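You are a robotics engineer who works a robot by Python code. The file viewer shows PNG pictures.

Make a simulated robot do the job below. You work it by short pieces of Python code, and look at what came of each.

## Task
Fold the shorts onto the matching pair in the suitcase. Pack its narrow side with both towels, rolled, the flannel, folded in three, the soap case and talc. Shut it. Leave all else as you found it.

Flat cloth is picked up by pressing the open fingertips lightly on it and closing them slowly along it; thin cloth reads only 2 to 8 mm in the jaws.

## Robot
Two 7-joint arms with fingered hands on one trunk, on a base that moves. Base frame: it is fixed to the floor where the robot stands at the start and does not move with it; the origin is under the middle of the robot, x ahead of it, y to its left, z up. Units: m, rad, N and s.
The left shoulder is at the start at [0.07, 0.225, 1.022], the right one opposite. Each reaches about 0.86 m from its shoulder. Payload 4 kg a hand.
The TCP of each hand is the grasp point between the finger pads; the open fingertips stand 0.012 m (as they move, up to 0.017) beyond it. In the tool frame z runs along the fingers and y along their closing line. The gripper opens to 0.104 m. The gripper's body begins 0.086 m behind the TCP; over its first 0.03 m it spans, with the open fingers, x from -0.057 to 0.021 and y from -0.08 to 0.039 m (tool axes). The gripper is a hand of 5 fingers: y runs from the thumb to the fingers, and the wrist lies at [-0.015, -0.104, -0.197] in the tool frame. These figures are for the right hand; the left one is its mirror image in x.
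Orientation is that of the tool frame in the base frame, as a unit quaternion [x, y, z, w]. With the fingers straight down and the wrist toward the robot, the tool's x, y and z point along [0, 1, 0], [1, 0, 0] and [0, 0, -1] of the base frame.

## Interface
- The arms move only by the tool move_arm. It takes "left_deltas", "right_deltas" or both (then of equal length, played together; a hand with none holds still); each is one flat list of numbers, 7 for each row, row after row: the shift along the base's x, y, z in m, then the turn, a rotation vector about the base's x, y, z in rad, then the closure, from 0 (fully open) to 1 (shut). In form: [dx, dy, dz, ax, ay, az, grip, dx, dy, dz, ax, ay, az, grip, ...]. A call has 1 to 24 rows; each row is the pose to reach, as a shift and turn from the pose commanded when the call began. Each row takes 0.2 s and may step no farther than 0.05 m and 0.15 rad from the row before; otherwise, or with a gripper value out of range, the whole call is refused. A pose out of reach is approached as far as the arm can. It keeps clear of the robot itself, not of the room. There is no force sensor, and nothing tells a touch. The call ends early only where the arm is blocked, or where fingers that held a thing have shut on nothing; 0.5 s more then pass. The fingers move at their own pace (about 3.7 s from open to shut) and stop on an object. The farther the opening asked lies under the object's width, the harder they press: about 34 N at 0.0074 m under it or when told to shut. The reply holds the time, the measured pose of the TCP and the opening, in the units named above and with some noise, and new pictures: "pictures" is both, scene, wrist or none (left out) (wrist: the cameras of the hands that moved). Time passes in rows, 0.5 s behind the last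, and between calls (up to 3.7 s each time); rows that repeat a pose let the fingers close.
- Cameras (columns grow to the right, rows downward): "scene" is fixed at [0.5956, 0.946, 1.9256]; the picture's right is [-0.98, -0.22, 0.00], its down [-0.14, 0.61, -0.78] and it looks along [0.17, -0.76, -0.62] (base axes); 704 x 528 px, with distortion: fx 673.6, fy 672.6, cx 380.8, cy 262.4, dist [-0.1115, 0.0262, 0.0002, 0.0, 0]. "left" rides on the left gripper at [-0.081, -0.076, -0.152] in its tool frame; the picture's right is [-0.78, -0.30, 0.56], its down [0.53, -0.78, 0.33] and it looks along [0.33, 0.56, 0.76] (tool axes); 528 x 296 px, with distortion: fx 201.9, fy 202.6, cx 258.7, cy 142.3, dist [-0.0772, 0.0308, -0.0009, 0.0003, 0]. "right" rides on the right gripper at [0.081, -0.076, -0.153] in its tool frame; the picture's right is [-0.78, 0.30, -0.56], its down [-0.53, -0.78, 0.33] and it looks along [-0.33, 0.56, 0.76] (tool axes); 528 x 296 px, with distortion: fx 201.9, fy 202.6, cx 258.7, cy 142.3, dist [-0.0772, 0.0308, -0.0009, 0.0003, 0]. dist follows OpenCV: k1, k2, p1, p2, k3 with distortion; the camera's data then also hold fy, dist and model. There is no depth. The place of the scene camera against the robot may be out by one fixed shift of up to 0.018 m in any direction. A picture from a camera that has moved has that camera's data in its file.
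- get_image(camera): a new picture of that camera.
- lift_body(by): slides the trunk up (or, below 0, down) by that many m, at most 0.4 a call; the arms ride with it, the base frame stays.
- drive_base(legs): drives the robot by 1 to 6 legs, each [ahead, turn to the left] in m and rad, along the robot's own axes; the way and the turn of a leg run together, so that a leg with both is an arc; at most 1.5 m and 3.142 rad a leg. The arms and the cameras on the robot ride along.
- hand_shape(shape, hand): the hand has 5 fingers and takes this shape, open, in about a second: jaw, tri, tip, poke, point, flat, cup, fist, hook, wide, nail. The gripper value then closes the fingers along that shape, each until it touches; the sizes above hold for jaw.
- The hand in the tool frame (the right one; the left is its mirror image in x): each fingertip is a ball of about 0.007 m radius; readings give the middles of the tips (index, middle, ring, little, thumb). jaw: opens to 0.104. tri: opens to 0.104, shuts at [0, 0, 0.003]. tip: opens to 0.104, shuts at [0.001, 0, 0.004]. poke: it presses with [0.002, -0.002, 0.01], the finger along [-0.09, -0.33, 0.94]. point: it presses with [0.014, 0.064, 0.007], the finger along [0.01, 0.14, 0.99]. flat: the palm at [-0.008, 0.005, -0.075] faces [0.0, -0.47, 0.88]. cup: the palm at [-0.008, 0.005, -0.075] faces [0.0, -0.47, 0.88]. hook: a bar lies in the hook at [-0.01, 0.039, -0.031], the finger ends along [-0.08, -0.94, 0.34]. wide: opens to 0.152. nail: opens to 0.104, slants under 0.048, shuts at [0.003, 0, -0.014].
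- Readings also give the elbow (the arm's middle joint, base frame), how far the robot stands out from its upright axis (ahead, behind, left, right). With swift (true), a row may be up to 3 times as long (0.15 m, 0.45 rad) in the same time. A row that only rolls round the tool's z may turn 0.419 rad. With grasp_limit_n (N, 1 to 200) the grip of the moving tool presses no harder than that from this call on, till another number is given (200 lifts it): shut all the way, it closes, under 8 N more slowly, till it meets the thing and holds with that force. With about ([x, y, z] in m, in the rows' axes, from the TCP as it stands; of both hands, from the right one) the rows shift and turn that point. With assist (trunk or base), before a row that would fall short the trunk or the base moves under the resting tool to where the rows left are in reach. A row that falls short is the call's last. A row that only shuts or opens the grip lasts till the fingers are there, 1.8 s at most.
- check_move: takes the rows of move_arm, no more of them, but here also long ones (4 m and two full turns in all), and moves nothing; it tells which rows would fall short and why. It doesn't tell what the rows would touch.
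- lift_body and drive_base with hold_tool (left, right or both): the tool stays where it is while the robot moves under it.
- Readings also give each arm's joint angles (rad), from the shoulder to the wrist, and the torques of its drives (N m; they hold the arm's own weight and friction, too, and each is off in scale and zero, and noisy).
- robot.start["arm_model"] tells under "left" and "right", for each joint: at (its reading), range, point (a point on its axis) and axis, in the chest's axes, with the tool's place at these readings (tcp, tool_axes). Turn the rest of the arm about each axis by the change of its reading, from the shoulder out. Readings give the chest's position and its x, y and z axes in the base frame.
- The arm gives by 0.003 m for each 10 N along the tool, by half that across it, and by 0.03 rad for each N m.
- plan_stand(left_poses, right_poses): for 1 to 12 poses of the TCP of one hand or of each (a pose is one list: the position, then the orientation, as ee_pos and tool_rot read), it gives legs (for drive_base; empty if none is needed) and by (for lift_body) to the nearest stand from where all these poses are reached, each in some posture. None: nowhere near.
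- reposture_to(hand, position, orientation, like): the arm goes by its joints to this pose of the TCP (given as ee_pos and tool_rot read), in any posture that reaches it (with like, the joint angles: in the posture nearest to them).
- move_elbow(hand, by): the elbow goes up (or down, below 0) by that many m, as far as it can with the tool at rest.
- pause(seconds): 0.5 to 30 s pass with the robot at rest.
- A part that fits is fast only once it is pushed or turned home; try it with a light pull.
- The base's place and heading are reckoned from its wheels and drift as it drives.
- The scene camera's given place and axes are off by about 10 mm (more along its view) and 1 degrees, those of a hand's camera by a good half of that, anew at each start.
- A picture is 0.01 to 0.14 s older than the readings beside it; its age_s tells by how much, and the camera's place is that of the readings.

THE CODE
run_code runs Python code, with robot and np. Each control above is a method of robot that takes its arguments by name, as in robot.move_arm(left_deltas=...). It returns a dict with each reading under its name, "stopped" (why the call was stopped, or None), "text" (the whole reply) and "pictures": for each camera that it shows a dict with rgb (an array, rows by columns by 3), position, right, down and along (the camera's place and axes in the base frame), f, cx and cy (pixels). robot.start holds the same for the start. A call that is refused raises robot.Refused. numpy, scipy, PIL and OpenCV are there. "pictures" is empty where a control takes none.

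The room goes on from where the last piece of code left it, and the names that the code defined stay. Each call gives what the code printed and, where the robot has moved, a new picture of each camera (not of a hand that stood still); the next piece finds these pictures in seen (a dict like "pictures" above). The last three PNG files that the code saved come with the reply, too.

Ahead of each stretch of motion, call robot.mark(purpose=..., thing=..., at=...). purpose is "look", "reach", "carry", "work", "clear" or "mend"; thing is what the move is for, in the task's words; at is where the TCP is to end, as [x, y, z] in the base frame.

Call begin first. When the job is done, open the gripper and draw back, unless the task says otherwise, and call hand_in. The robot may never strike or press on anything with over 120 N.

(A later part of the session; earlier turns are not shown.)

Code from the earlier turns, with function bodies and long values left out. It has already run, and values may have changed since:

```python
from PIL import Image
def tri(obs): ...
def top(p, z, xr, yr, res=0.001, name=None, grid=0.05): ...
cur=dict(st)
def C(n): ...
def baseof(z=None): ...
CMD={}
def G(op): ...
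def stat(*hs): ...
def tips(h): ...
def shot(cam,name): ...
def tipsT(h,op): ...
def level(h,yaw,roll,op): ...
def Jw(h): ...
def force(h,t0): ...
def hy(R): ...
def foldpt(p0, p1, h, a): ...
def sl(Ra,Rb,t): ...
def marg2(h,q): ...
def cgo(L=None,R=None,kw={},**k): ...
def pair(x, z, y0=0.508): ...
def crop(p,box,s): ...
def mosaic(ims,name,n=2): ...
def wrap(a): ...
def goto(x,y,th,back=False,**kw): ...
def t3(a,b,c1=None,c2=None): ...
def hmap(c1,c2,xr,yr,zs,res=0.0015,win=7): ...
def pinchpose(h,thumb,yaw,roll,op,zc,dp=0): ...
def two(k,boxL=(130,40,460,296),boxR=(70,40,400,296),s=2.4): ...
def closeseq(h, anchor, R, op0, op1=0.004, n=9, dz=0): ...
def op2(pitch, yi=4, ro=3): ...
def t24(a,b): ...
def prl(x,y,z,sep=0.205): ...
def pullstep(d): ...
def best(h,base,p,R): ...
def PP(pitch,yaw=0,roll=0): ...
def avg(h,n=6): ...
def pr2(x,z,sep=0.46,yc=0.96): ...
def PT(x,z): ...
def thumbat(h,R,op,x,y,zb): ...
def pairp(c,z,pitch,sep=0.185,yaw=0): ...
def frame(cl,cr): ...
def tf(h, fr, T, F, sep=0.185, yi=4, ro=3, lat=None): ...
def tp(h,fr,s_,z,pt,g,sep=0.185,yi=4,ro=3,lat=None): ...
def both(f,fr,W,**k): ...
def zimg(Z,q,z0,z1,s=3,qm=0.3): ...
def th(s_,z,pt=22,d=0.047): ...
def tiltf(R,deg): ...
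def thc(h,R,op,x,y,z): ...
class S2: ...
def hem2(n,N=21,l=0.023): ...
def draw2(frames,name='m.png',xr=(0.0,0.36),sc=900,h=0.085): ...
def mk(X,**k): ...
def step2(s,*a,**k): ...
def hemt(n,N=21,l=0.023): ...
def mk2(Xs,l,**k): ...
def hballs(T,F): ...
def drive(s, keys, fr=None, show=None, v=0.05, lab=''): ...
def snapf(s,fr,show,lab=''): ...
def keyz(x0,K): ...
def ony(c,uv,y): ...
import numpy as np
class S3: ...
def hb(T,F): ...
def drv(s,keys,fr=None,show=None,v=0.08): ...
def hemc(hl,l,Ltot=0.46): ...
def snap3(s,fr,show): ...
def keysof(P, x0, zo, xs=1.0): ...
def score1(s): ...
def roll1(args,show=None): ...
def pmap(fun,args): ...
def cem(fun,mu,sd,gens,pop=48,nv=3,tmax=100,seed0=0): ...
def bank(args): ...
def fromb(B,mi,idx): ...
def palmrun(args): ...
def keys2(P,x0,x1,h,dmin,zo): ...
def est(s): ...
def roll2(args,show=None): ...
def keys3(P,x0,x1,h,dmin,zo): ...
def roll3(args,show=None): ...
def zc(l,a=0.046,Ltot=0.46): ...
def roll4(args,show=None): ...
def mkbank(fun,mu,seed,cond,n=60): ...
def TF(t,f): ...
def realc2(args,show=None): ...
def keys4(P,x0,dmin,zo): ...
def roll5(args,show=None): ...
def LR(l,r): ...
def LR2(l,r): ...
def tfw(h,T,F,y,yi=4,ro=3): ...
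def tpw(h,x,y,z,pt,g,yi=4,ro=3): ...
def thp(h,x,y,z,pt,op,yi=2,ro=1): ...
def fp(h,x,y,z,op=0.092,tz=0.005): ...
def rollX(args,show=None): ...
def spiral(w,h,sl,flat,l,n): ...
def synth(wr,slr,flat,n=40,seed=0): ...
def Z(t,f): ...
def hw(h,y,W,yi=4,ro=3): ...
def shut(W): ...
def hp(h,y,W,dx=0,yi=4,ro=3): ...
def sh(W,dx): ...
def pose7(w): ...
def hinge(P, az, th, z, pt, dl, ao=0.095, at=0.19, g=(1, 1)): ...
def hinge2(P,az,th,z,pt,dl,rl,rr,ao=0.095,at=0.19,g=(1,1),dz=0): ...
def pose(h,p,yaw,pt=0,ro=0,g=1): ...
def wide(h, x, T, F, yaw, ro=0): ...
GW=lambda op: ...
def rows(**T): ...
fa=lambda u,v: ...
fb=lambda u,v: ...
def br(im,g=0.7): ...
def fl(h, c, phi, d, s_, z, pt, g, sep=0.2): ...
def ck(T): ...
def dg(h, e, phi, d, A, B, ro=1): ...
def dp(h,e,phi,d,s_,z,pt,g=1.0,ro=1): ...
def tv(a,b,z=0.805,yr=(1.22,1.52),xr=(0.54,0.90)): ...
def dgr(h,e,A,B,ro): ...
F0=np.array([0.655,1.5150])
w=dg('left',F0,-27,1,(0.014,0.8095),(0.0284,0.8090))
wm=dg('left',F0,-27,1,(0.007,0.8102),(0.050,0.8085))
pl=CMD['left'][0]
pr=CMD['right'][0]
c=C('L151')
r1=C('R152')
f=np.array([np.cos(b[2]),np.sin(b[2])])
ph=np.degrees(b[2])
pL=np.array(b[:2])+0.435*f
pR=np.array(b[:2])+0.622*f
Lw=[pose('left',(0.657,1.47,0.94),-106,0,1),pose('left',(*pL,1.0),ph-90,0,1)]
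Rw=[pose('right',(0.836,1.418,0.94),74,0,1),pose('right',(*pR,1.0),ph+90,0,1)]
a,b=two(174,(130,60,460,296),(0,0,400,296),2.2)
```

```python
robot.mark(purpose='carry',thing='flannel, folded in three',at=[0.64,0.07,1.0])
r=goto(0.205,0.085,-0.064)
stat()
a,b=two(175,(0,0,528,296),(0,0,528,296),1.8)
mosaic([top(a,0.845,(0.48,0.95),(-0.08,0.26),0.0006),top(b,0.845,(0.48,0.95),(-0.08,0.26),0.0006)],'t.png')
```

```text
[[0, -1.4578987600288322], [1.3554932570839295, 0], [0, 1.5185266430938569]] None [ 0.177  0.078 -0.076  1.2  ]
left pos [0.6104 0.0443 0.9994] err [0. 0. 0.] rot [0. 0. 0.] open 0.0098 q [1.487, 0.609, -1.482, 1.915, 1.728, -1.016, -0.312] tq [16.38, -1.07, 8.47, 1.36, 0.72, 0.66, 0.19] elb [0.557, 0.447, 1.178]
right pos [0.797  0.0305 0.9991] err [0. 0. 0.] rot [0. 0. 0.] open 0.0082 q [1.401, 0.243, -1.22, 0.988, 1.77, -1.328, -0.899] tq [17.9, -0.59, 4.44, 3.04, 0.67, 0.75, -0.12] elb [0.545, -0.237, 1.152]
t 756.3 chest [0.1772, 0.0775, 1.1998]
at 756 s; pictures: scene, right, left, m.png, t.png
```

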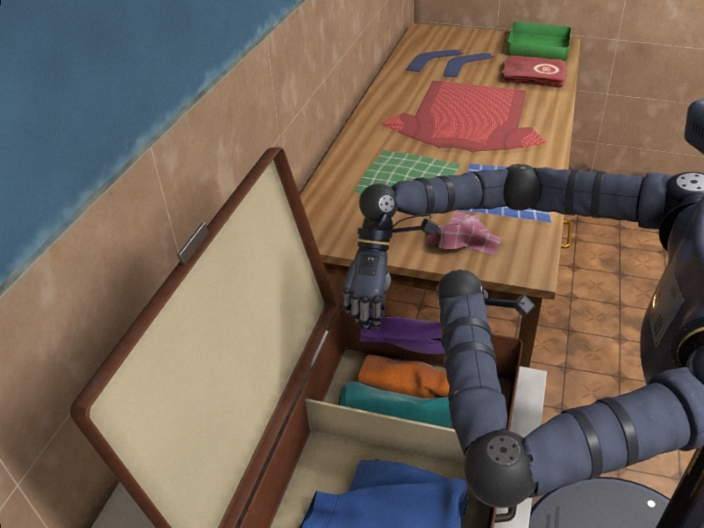

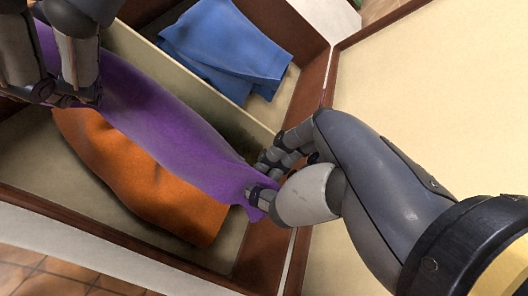

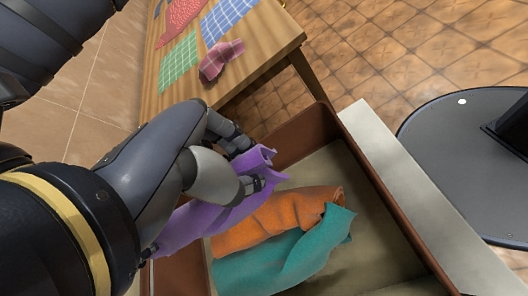

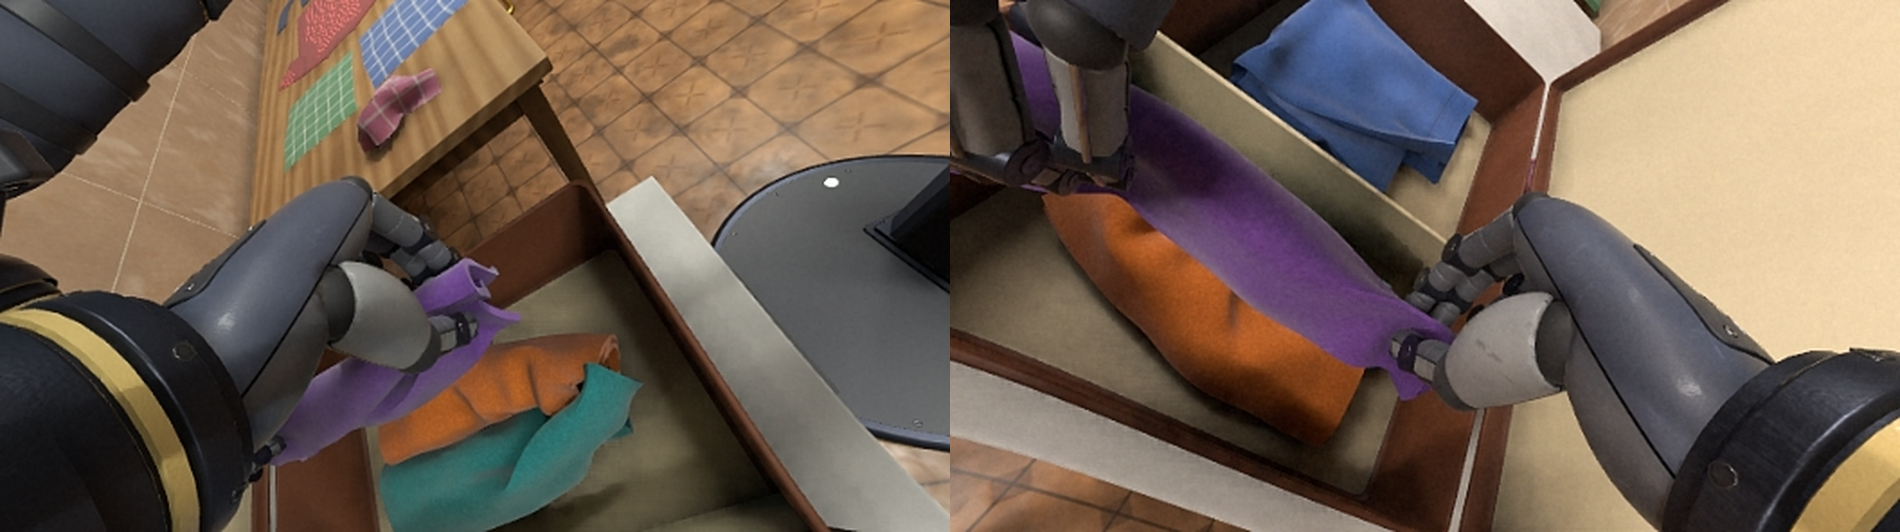

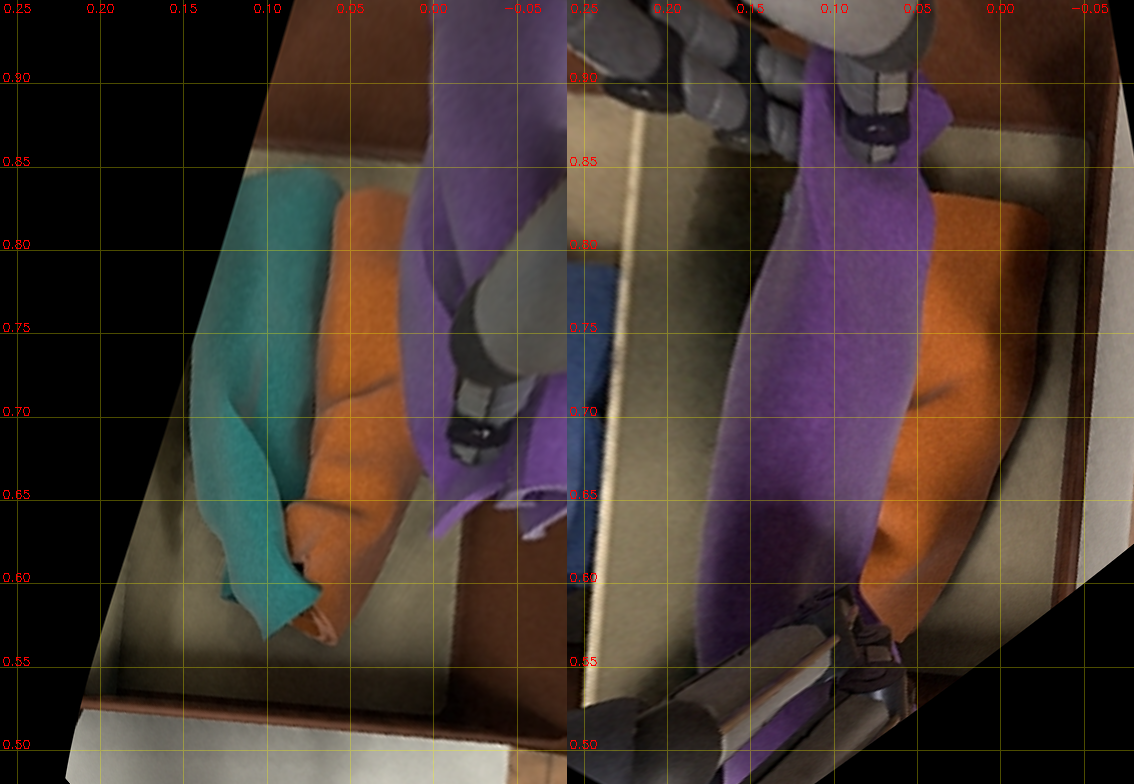

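```python
robot.mark(purpose='carry',thing='flannel, folded in three',at=[0.634,0.097,0.895])
Lw=[pose('left',(0.630,0.092,0.975),-93,0,1),pose('left',(0.633,0.098,0.91),-93,0,1)]
Rw=[pose('right',(0.815,0.080,0.965),87,0,1),pose('right',(0.818,0.087,0.885),87,0,1)]
print(cgo(L=Lw,R=Rw,v=0.022))
stat()
a,b=two(176,(130,40,460,296),(0,0,400,296),2.2)
Image.fromarray(crop(shot('scene','S176'),(300,280,560,460),4)).save('s.png')
```

```text
True
left pos [0.6332 0.0982 0.9093] err [ 0.2  0.2 -0.7] rot [-0.    -0.001  0.   ] open 0.0098 q [1.316, 0.733, -1.543, 1.861, 1.674, -0.916, -0.531] tq [15.59, -1.04, 7.95, 2.47, 0.89, 0.67, 0.34] elb [0.529, 0.483, 1.136]
right pos [0.8174 0.0874 0.8851] err [-0.6  0.4  0.1] rot [-0.004  0.001 -0.002] open 0.0082 q [1.295, -0.037, -1.286, 0.552, 1.772, -1.199, -1.164] tq [18.5, -1.32, 2.8, 3.99, 0.54, 0.87, -0.12] elb [0.549, -0.145, 1.117]
t 758.4 chest [0.177, 0.078, 1.2006]
at 758 s; pictures: scene, right, left, m.png, s.png
```

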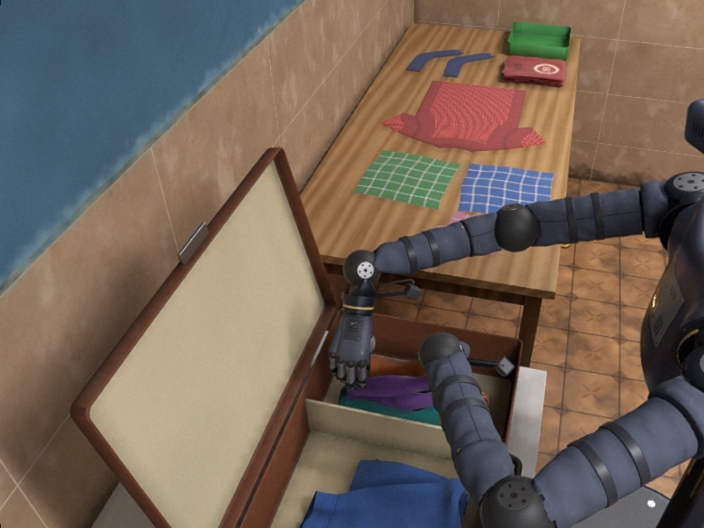

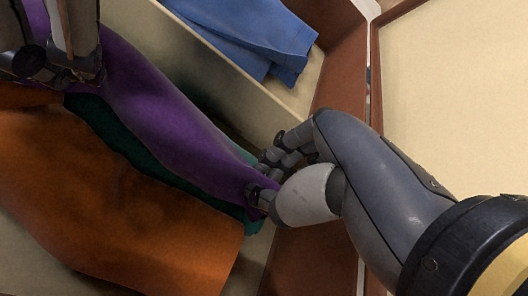

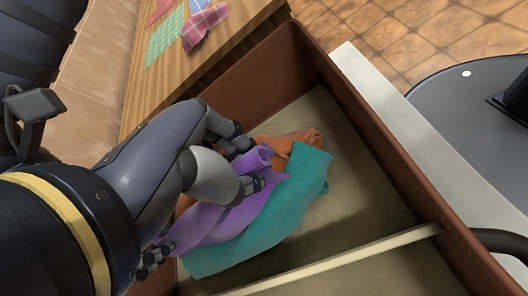

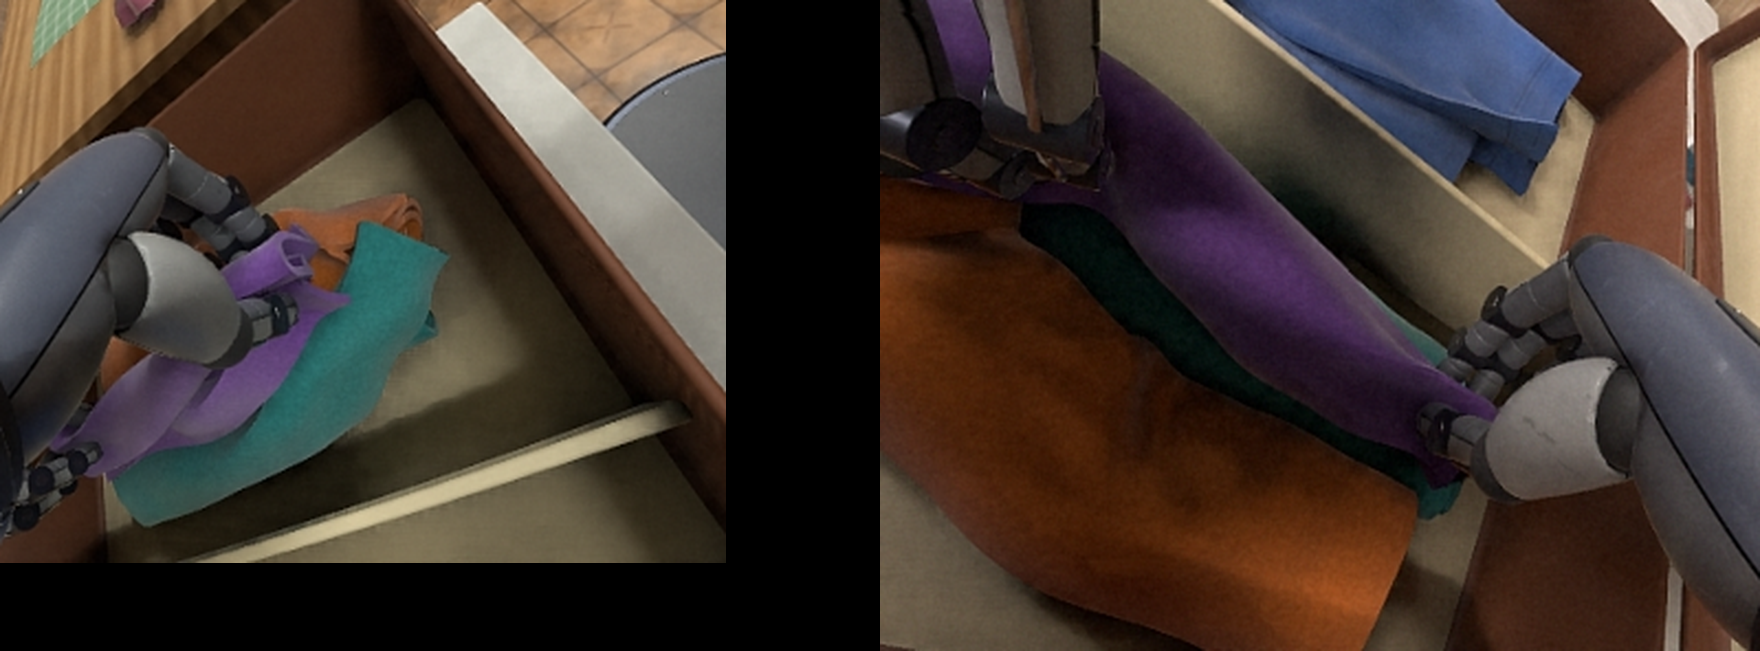

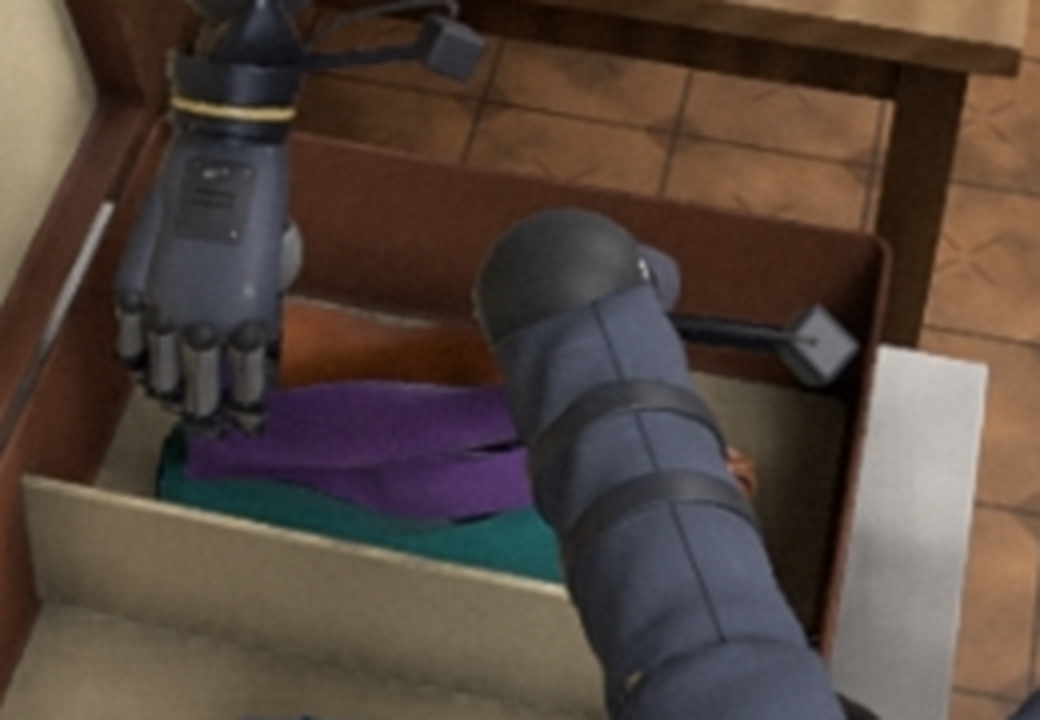

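```python
Lw=[pose('left',(0.633,0.098,0.895),-93,0,1)];Rw=[pose('right',(0.818,0.088,0.868),87,0,1)]
print(cgo(L=Lw,R=Rw,v=0.01))
robot.mark(purpose='clear',thing='flannel, folded in three',at=[0.633,0.098,0.9])
Lw=[pose('left',(0.633,0.098,0.897),-93,0,1,G(0.09))];Rw=[pose('right',(0.818,0.088,0.872),87,0,1,G(0.09))]
rows(L=Lw*2,R=Rw*2)
stat()
a,b=two(177,(130,40,460,296),(0,0,400,296),2.2)
Image.fromarray(crop(shot('scene','S177'),(300,280,560,460),4)).save('s.png')
```

```text
True
left pos [0.6329 0.0977 0.897 ] err [-0.1 -0.3  0. ] rot [-0.001 -0.003  0.002] open 0.0922 q [1.293, 0.73, -1.55, 1.85, 1.655, -0.897, -0.539] tq [16.5, -0.06, 8.11, 2.14, 0.53, 0.68, 0.19] elb [0.528, 0.482, 1.13]
right pos [0.8179 0.0874 0.8717] err [-0.1 -0.6 -0.3] rot [-0.004 -0.001  0.   ] open 0.0931 q [1.297, -0.052, -1.354, 0.504, 1.843, -1.169, -1.204] tq [18.78, -3.2, 2.98, 3.36, 0.94, 0.06, -0.03] elb [0.549, -0.14, 1.116]
t 760.2 chest [0.177, 0.0778, 1.2004]
at 760 s; pictures: scene, right, left, m.png, s.png
```

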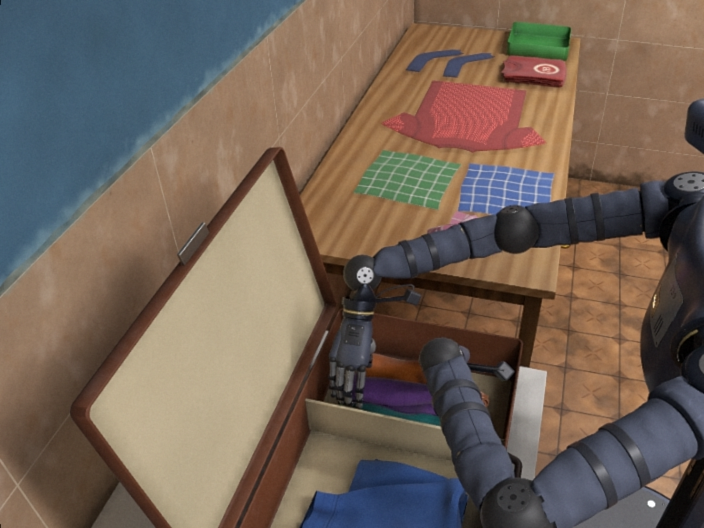

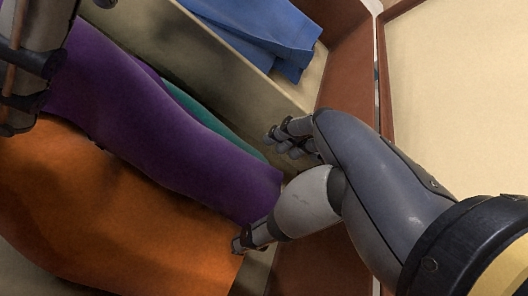

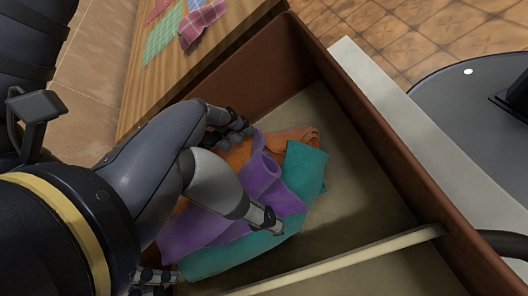

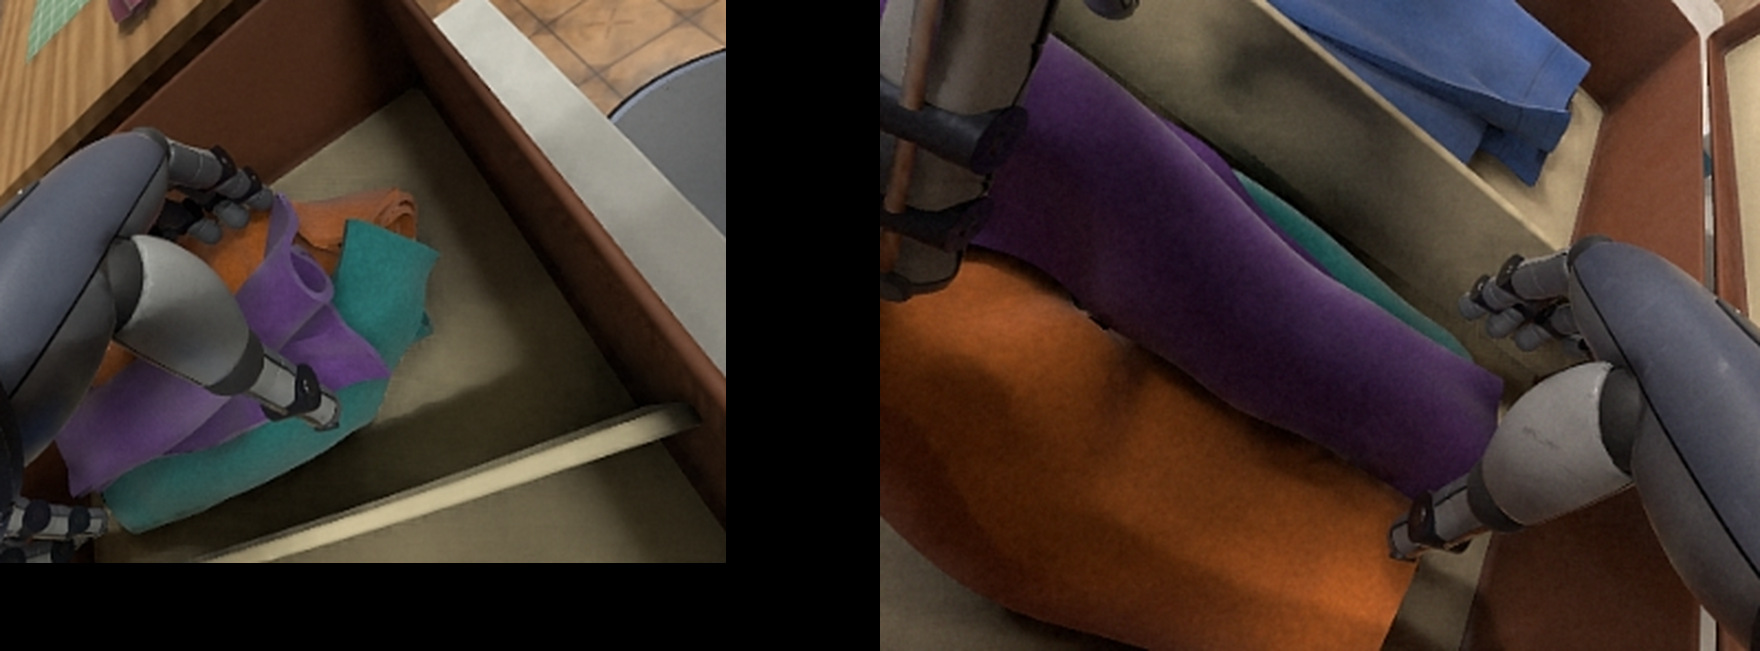

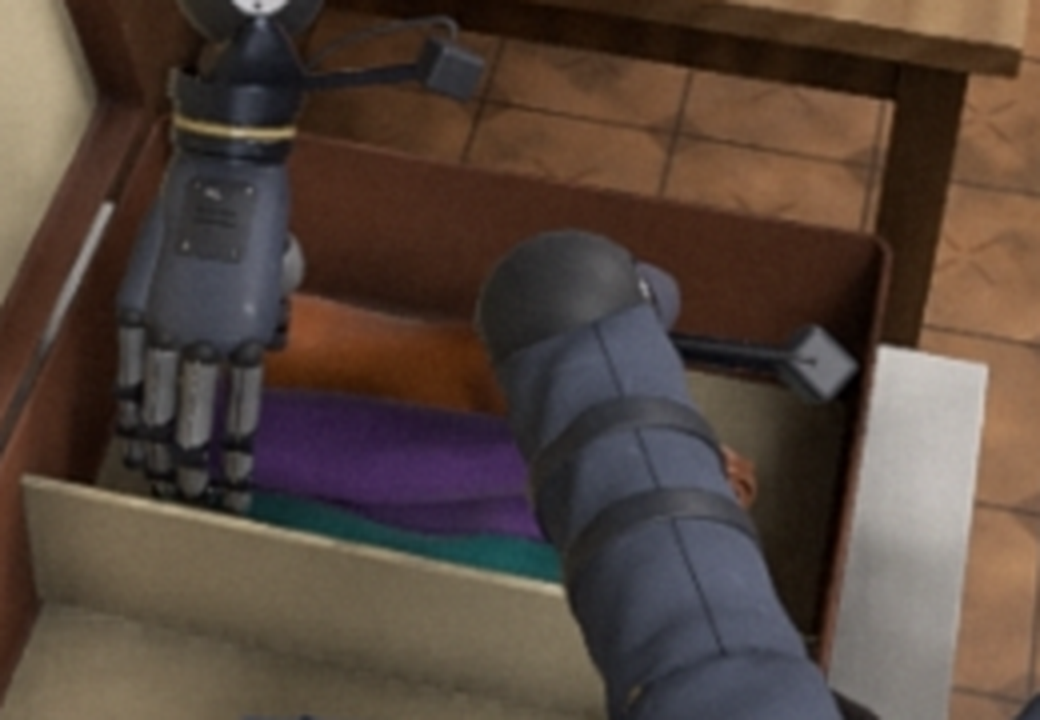

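```python
a=C('L177');b=C('R177')
mosaic([br(crop(a,(145,110,335,285),7),0.55)],'m.png',1)
mosaic([br(top(a,0.865,(0.54,0.90),(-0.02,0.20),0.0004,None,0.02),0.6),br(top(b,0.865,(0.54,0.90),(-0.02,0.20),0.0004,None,0.02),0.6)],'t.png')
print(a['position'],b['position'],tips('left').round(3),tips('right').round(3))
```

```text
[0.5543 0.1901 1.0562] [0.7351 0.0168 1.0278] [[0.624 0.046 0.893]
 [0.641 0.045 0.893]
 [0.658 0.045 0.896]
 [0.673 0.042 0.914]
 [0.635 0.151 0.894]] [[0.814 0.14  0.868]
 [0.831 0.139 0.867]
 [0.848 0.138 0.871]
 [0.864 0.138 0.887]
 [0.814 0.034 0.869]]
at 760 s; pictures: m.png, t.png
```

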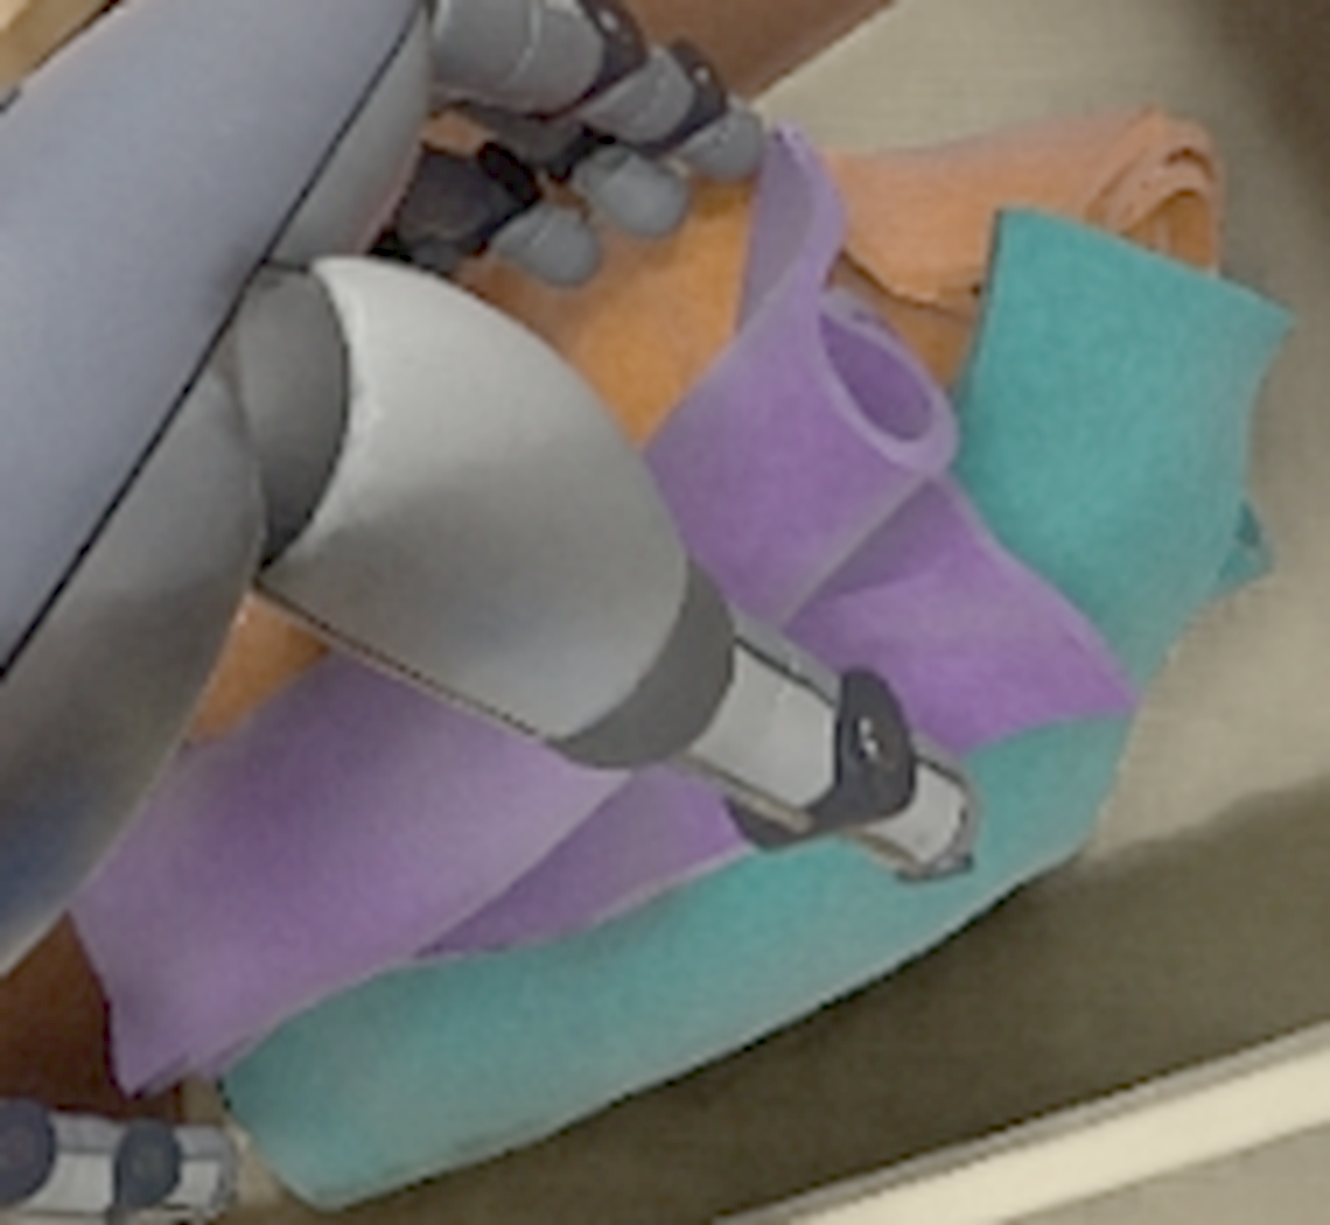

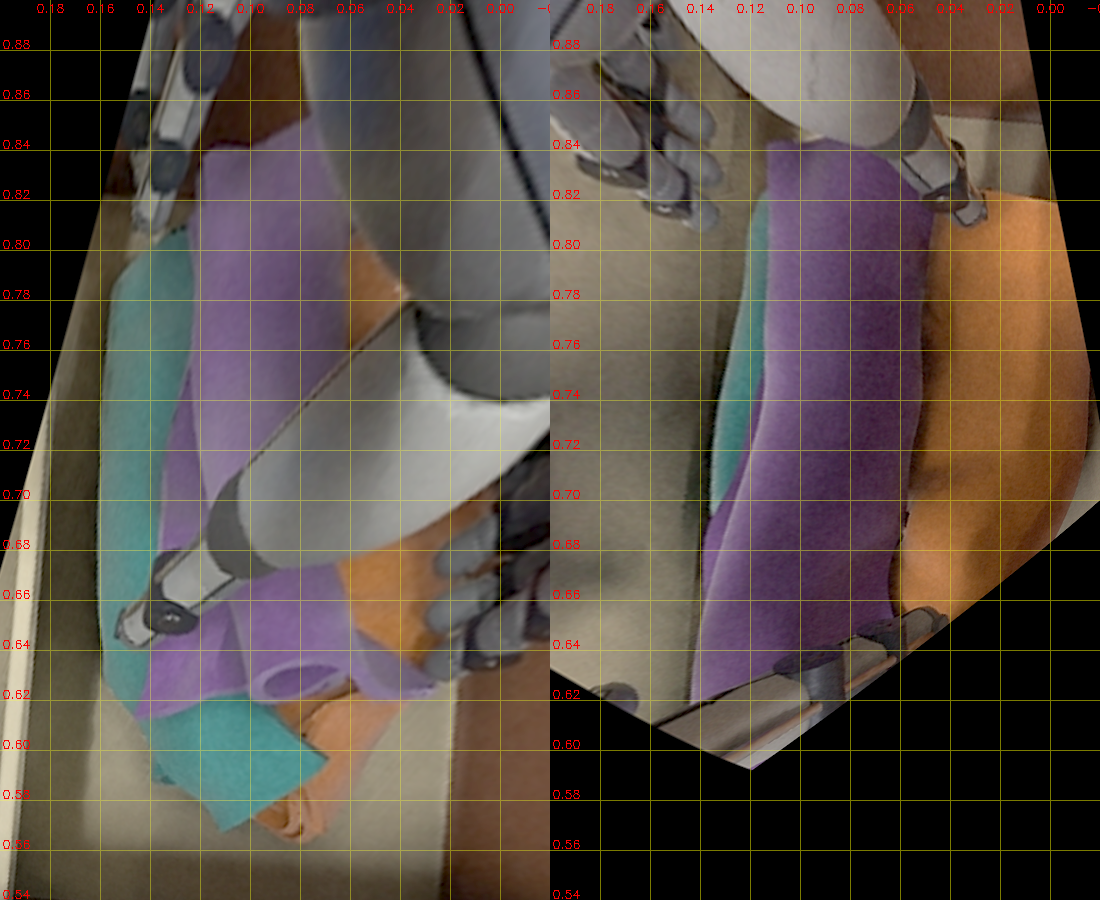

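```python
robot.mark(purpose='clear',thing='flannel, folded in three',at=[0.66,0.098,0.95])
Lw=[pose('left',(0.636,0.094,0.925),-93,0,1,G(0.09)),pose('left',(0.64,0.094,0.95),-93,0,1,G(0.07))];Rw=[pose('right',(0.816,0.088,0.90),87,0,1,G(0.09)),pose('right',(0.805,0.088,0.93),87,0,1,G(0.07))]
print(cgo(L=Lw,R=Rw,v=0.02))
a,b=two(178,(130,40,460,296),(0,0,400,296),2.2)
s=shot('scene','S178')
mosaic([br(crop(a,(170,130,350,296),6),0.55),br(crop(s,(330,350,500,440),6),0.6)],'s.png')
mosaic([br(top(a,0.865,(0.54,0.90),(-0.02,0.20),0.0004,None,0.02),0.6),br(top(b,0.865,(0.54,0.90),(-0.02,0.20),0.0004,None,0.02),0.6)],'t.png')
```

```text
True
at 762 s; pictures: scene, right, left, m.png, t.png
```

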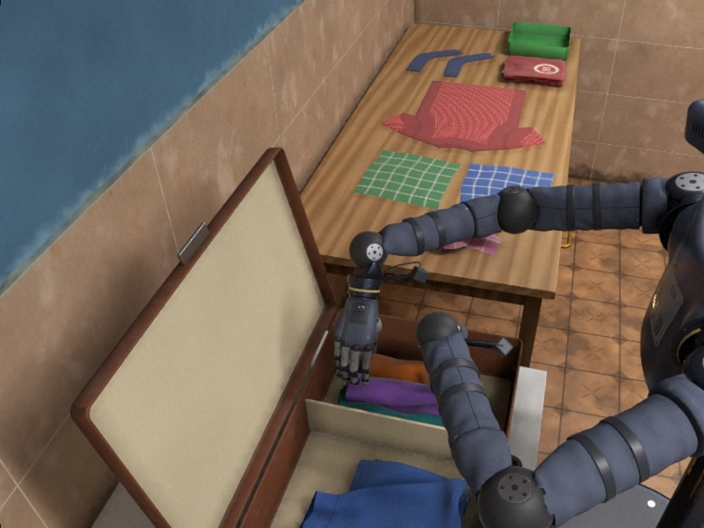

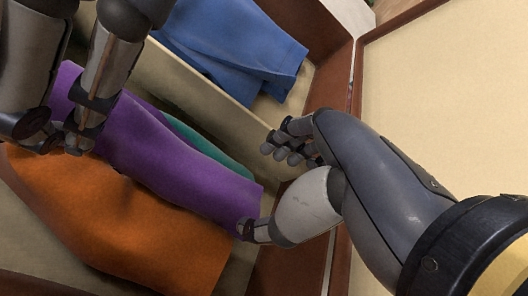

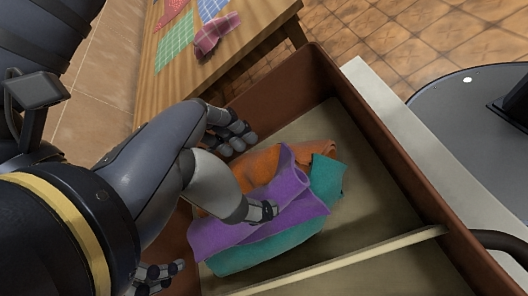

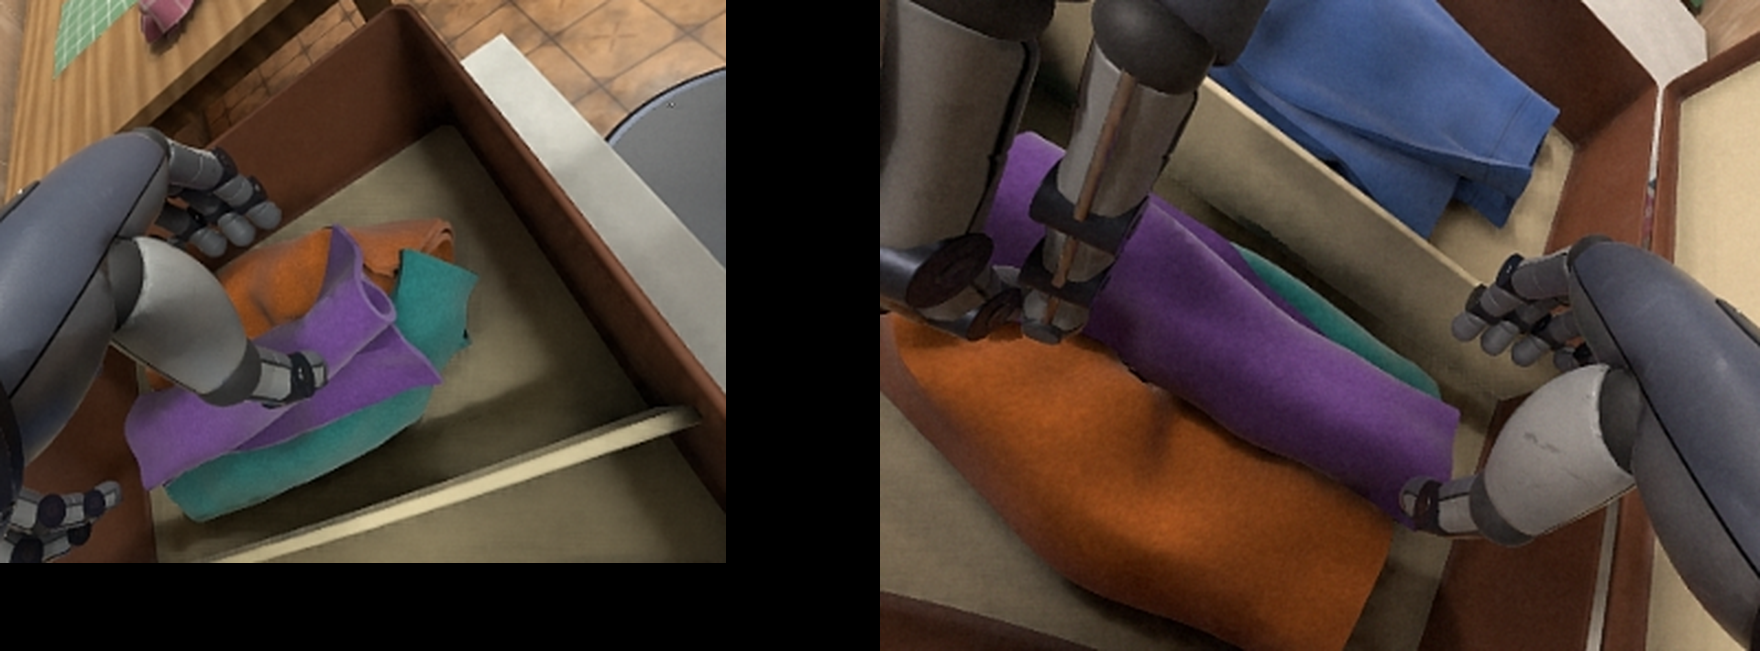

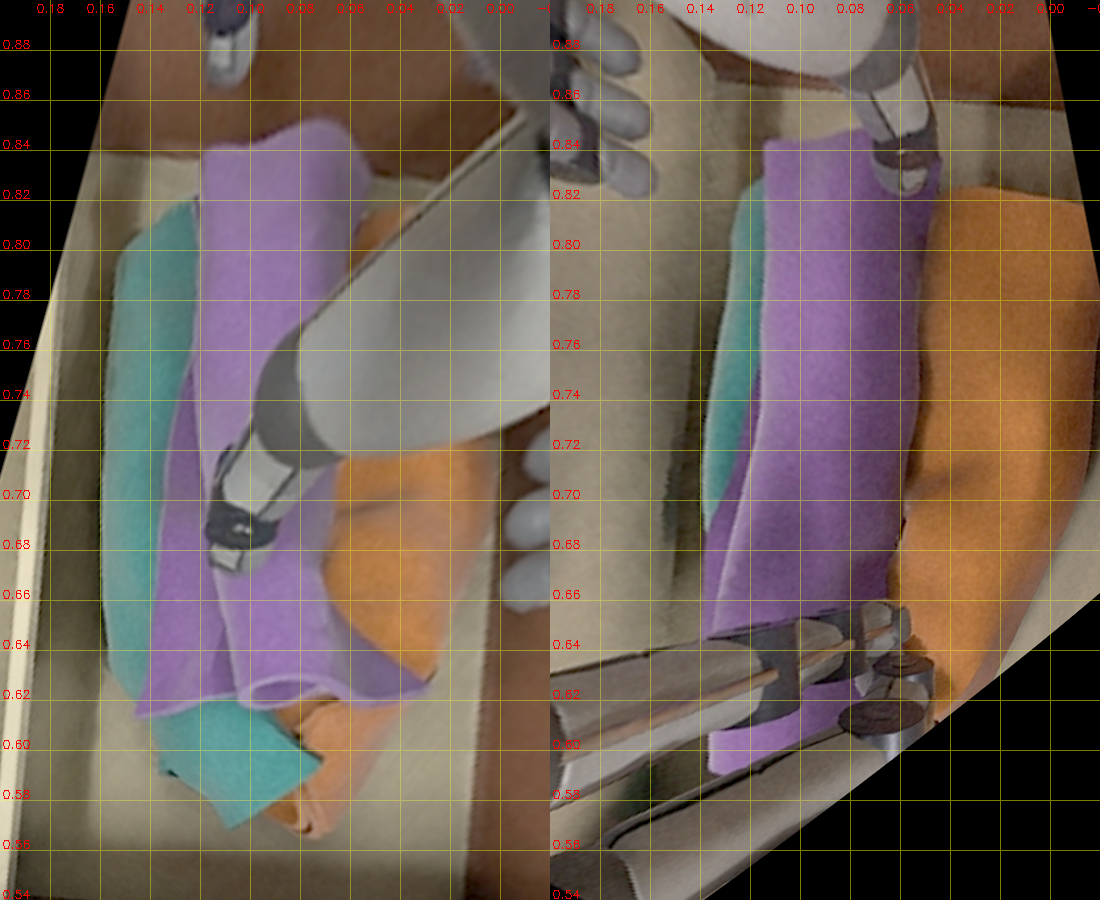

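View /workdir/runs/start0/s.png

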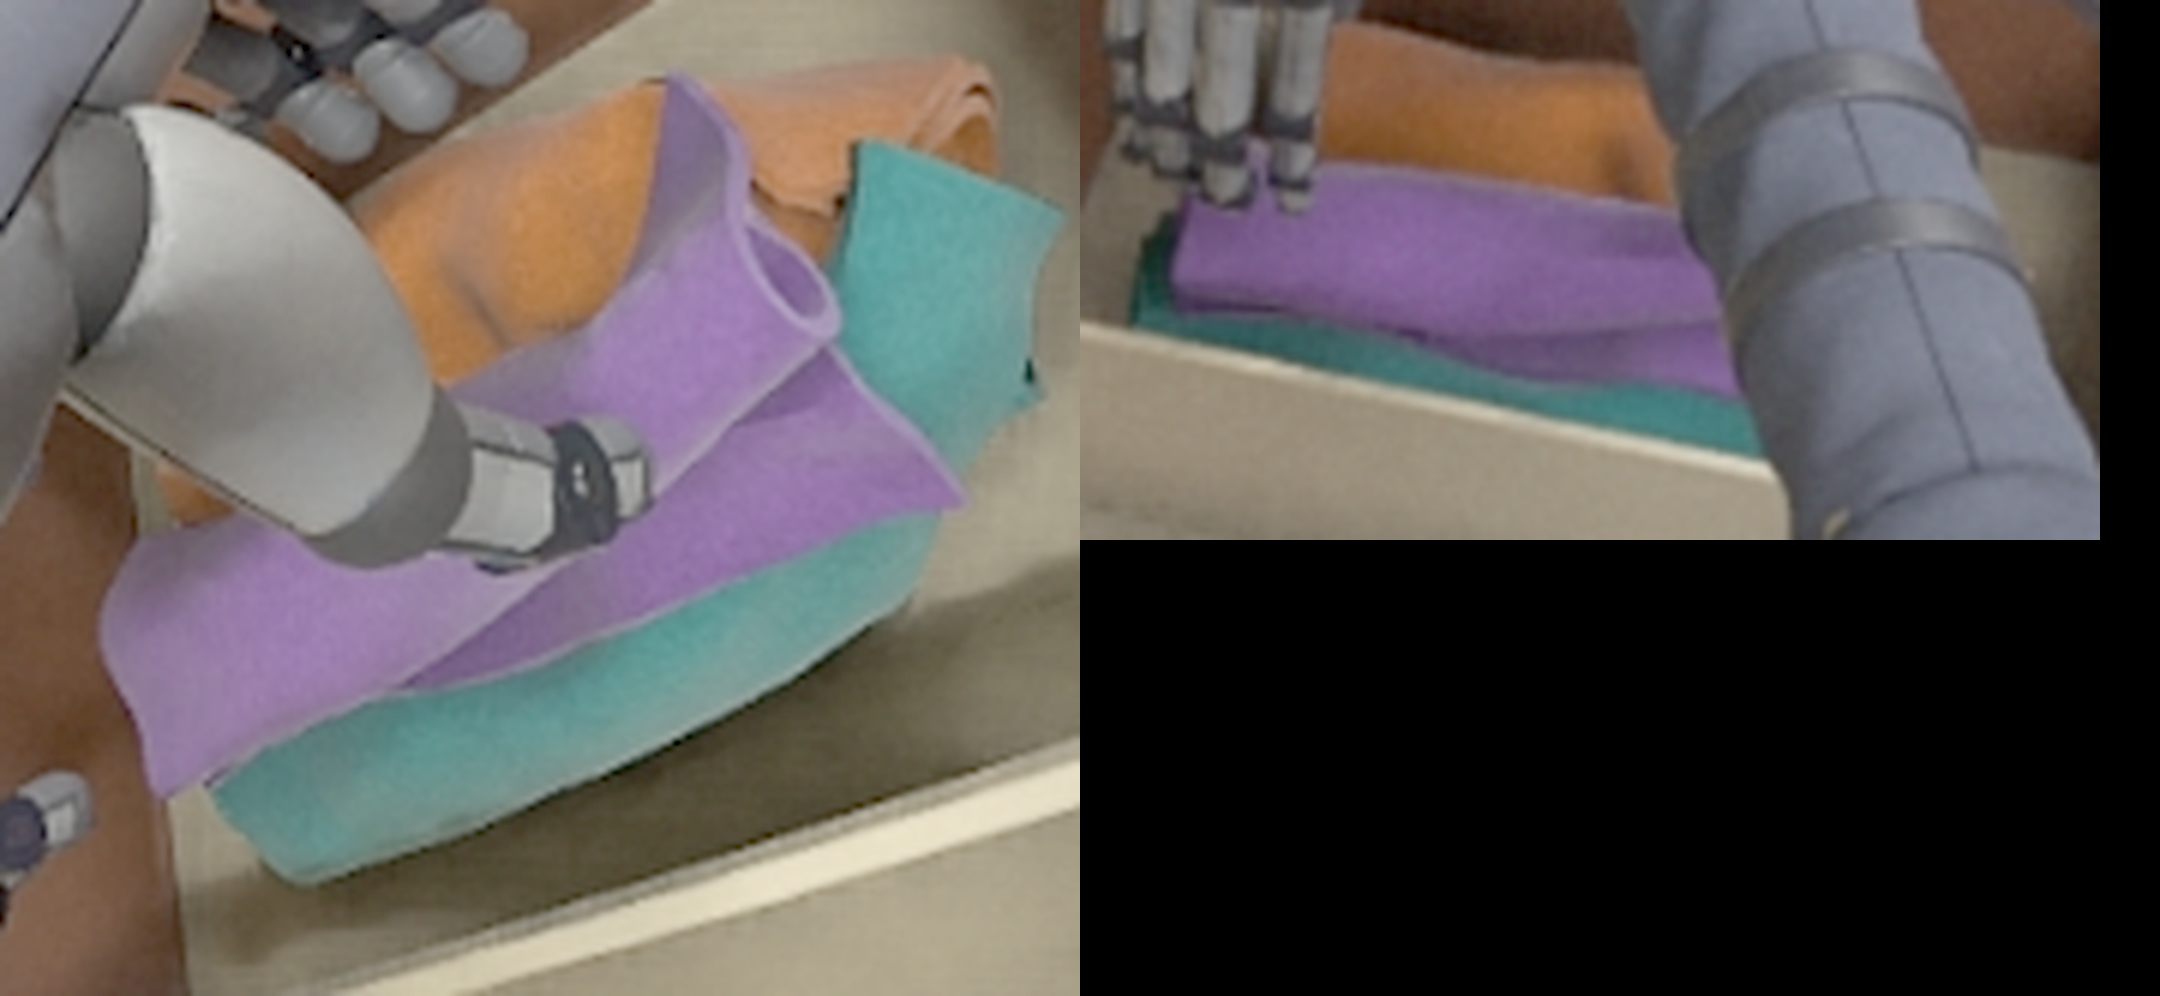

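```python
a7,a8,b7,b8=C('L177'),C('L178'),C('R177'),C('R178')
f8=lambda u,v:(170+u/6-0.4,130+v/6-0.4);f7=lambda u,v:(145+u/7-0.4,110+v/7-0.4)
print('bottom corner',tri([(a8,f8(968,503)),(a7,f7(1140,700))]))
print('top corner',tri([(a8,f8(672,72)),(a7,f7(785,122))]))
print('loop centre',tri([(a8,f8(787,278)),(a7,f7(878,382))]))
print('ridge near',tri([(a8,f8(822,335)),(a7,f7(930,468))]), tri([(a8,f8(810,335)),(b8,(67.5,60))]))
print('neck',tri([(a8,f8(735,215)),(a7,f7(815,295))]))
print('ridge far',tri([(a8,f8(160,795)),(b8,(263.3,186))]))
mosaic([br(crop(b8,(20,40,290,260),5),0.55)],'m.png',1)
```

```text
bottom corner (array([0.6138, 0.1454, 0.8613]), array([0.0005, 0.0005]))
top corner (array([0.6223, 0.0317, 0.8705]), array([0.0012, 0.0012]))
loop centre (array([0.614 , 0.1034, 0.9019]), array([0.0005, 0.0005]))
ridge near (array([0.6162, 0.1125, 0.8911]), array([0.0002, 0.0002])) (array([0.615 , 0.1152, 0.9031]), array([0.0005, 0.0005]))
neck (array([0.6164, 0.088 , 0.9041]), array([0.0007, 0.0007]))
ridge far (array([0.8458, 0.117 , 0.859 ]), array([0.0006, 0.0006]))
at 762 s; pictures: m.png
```

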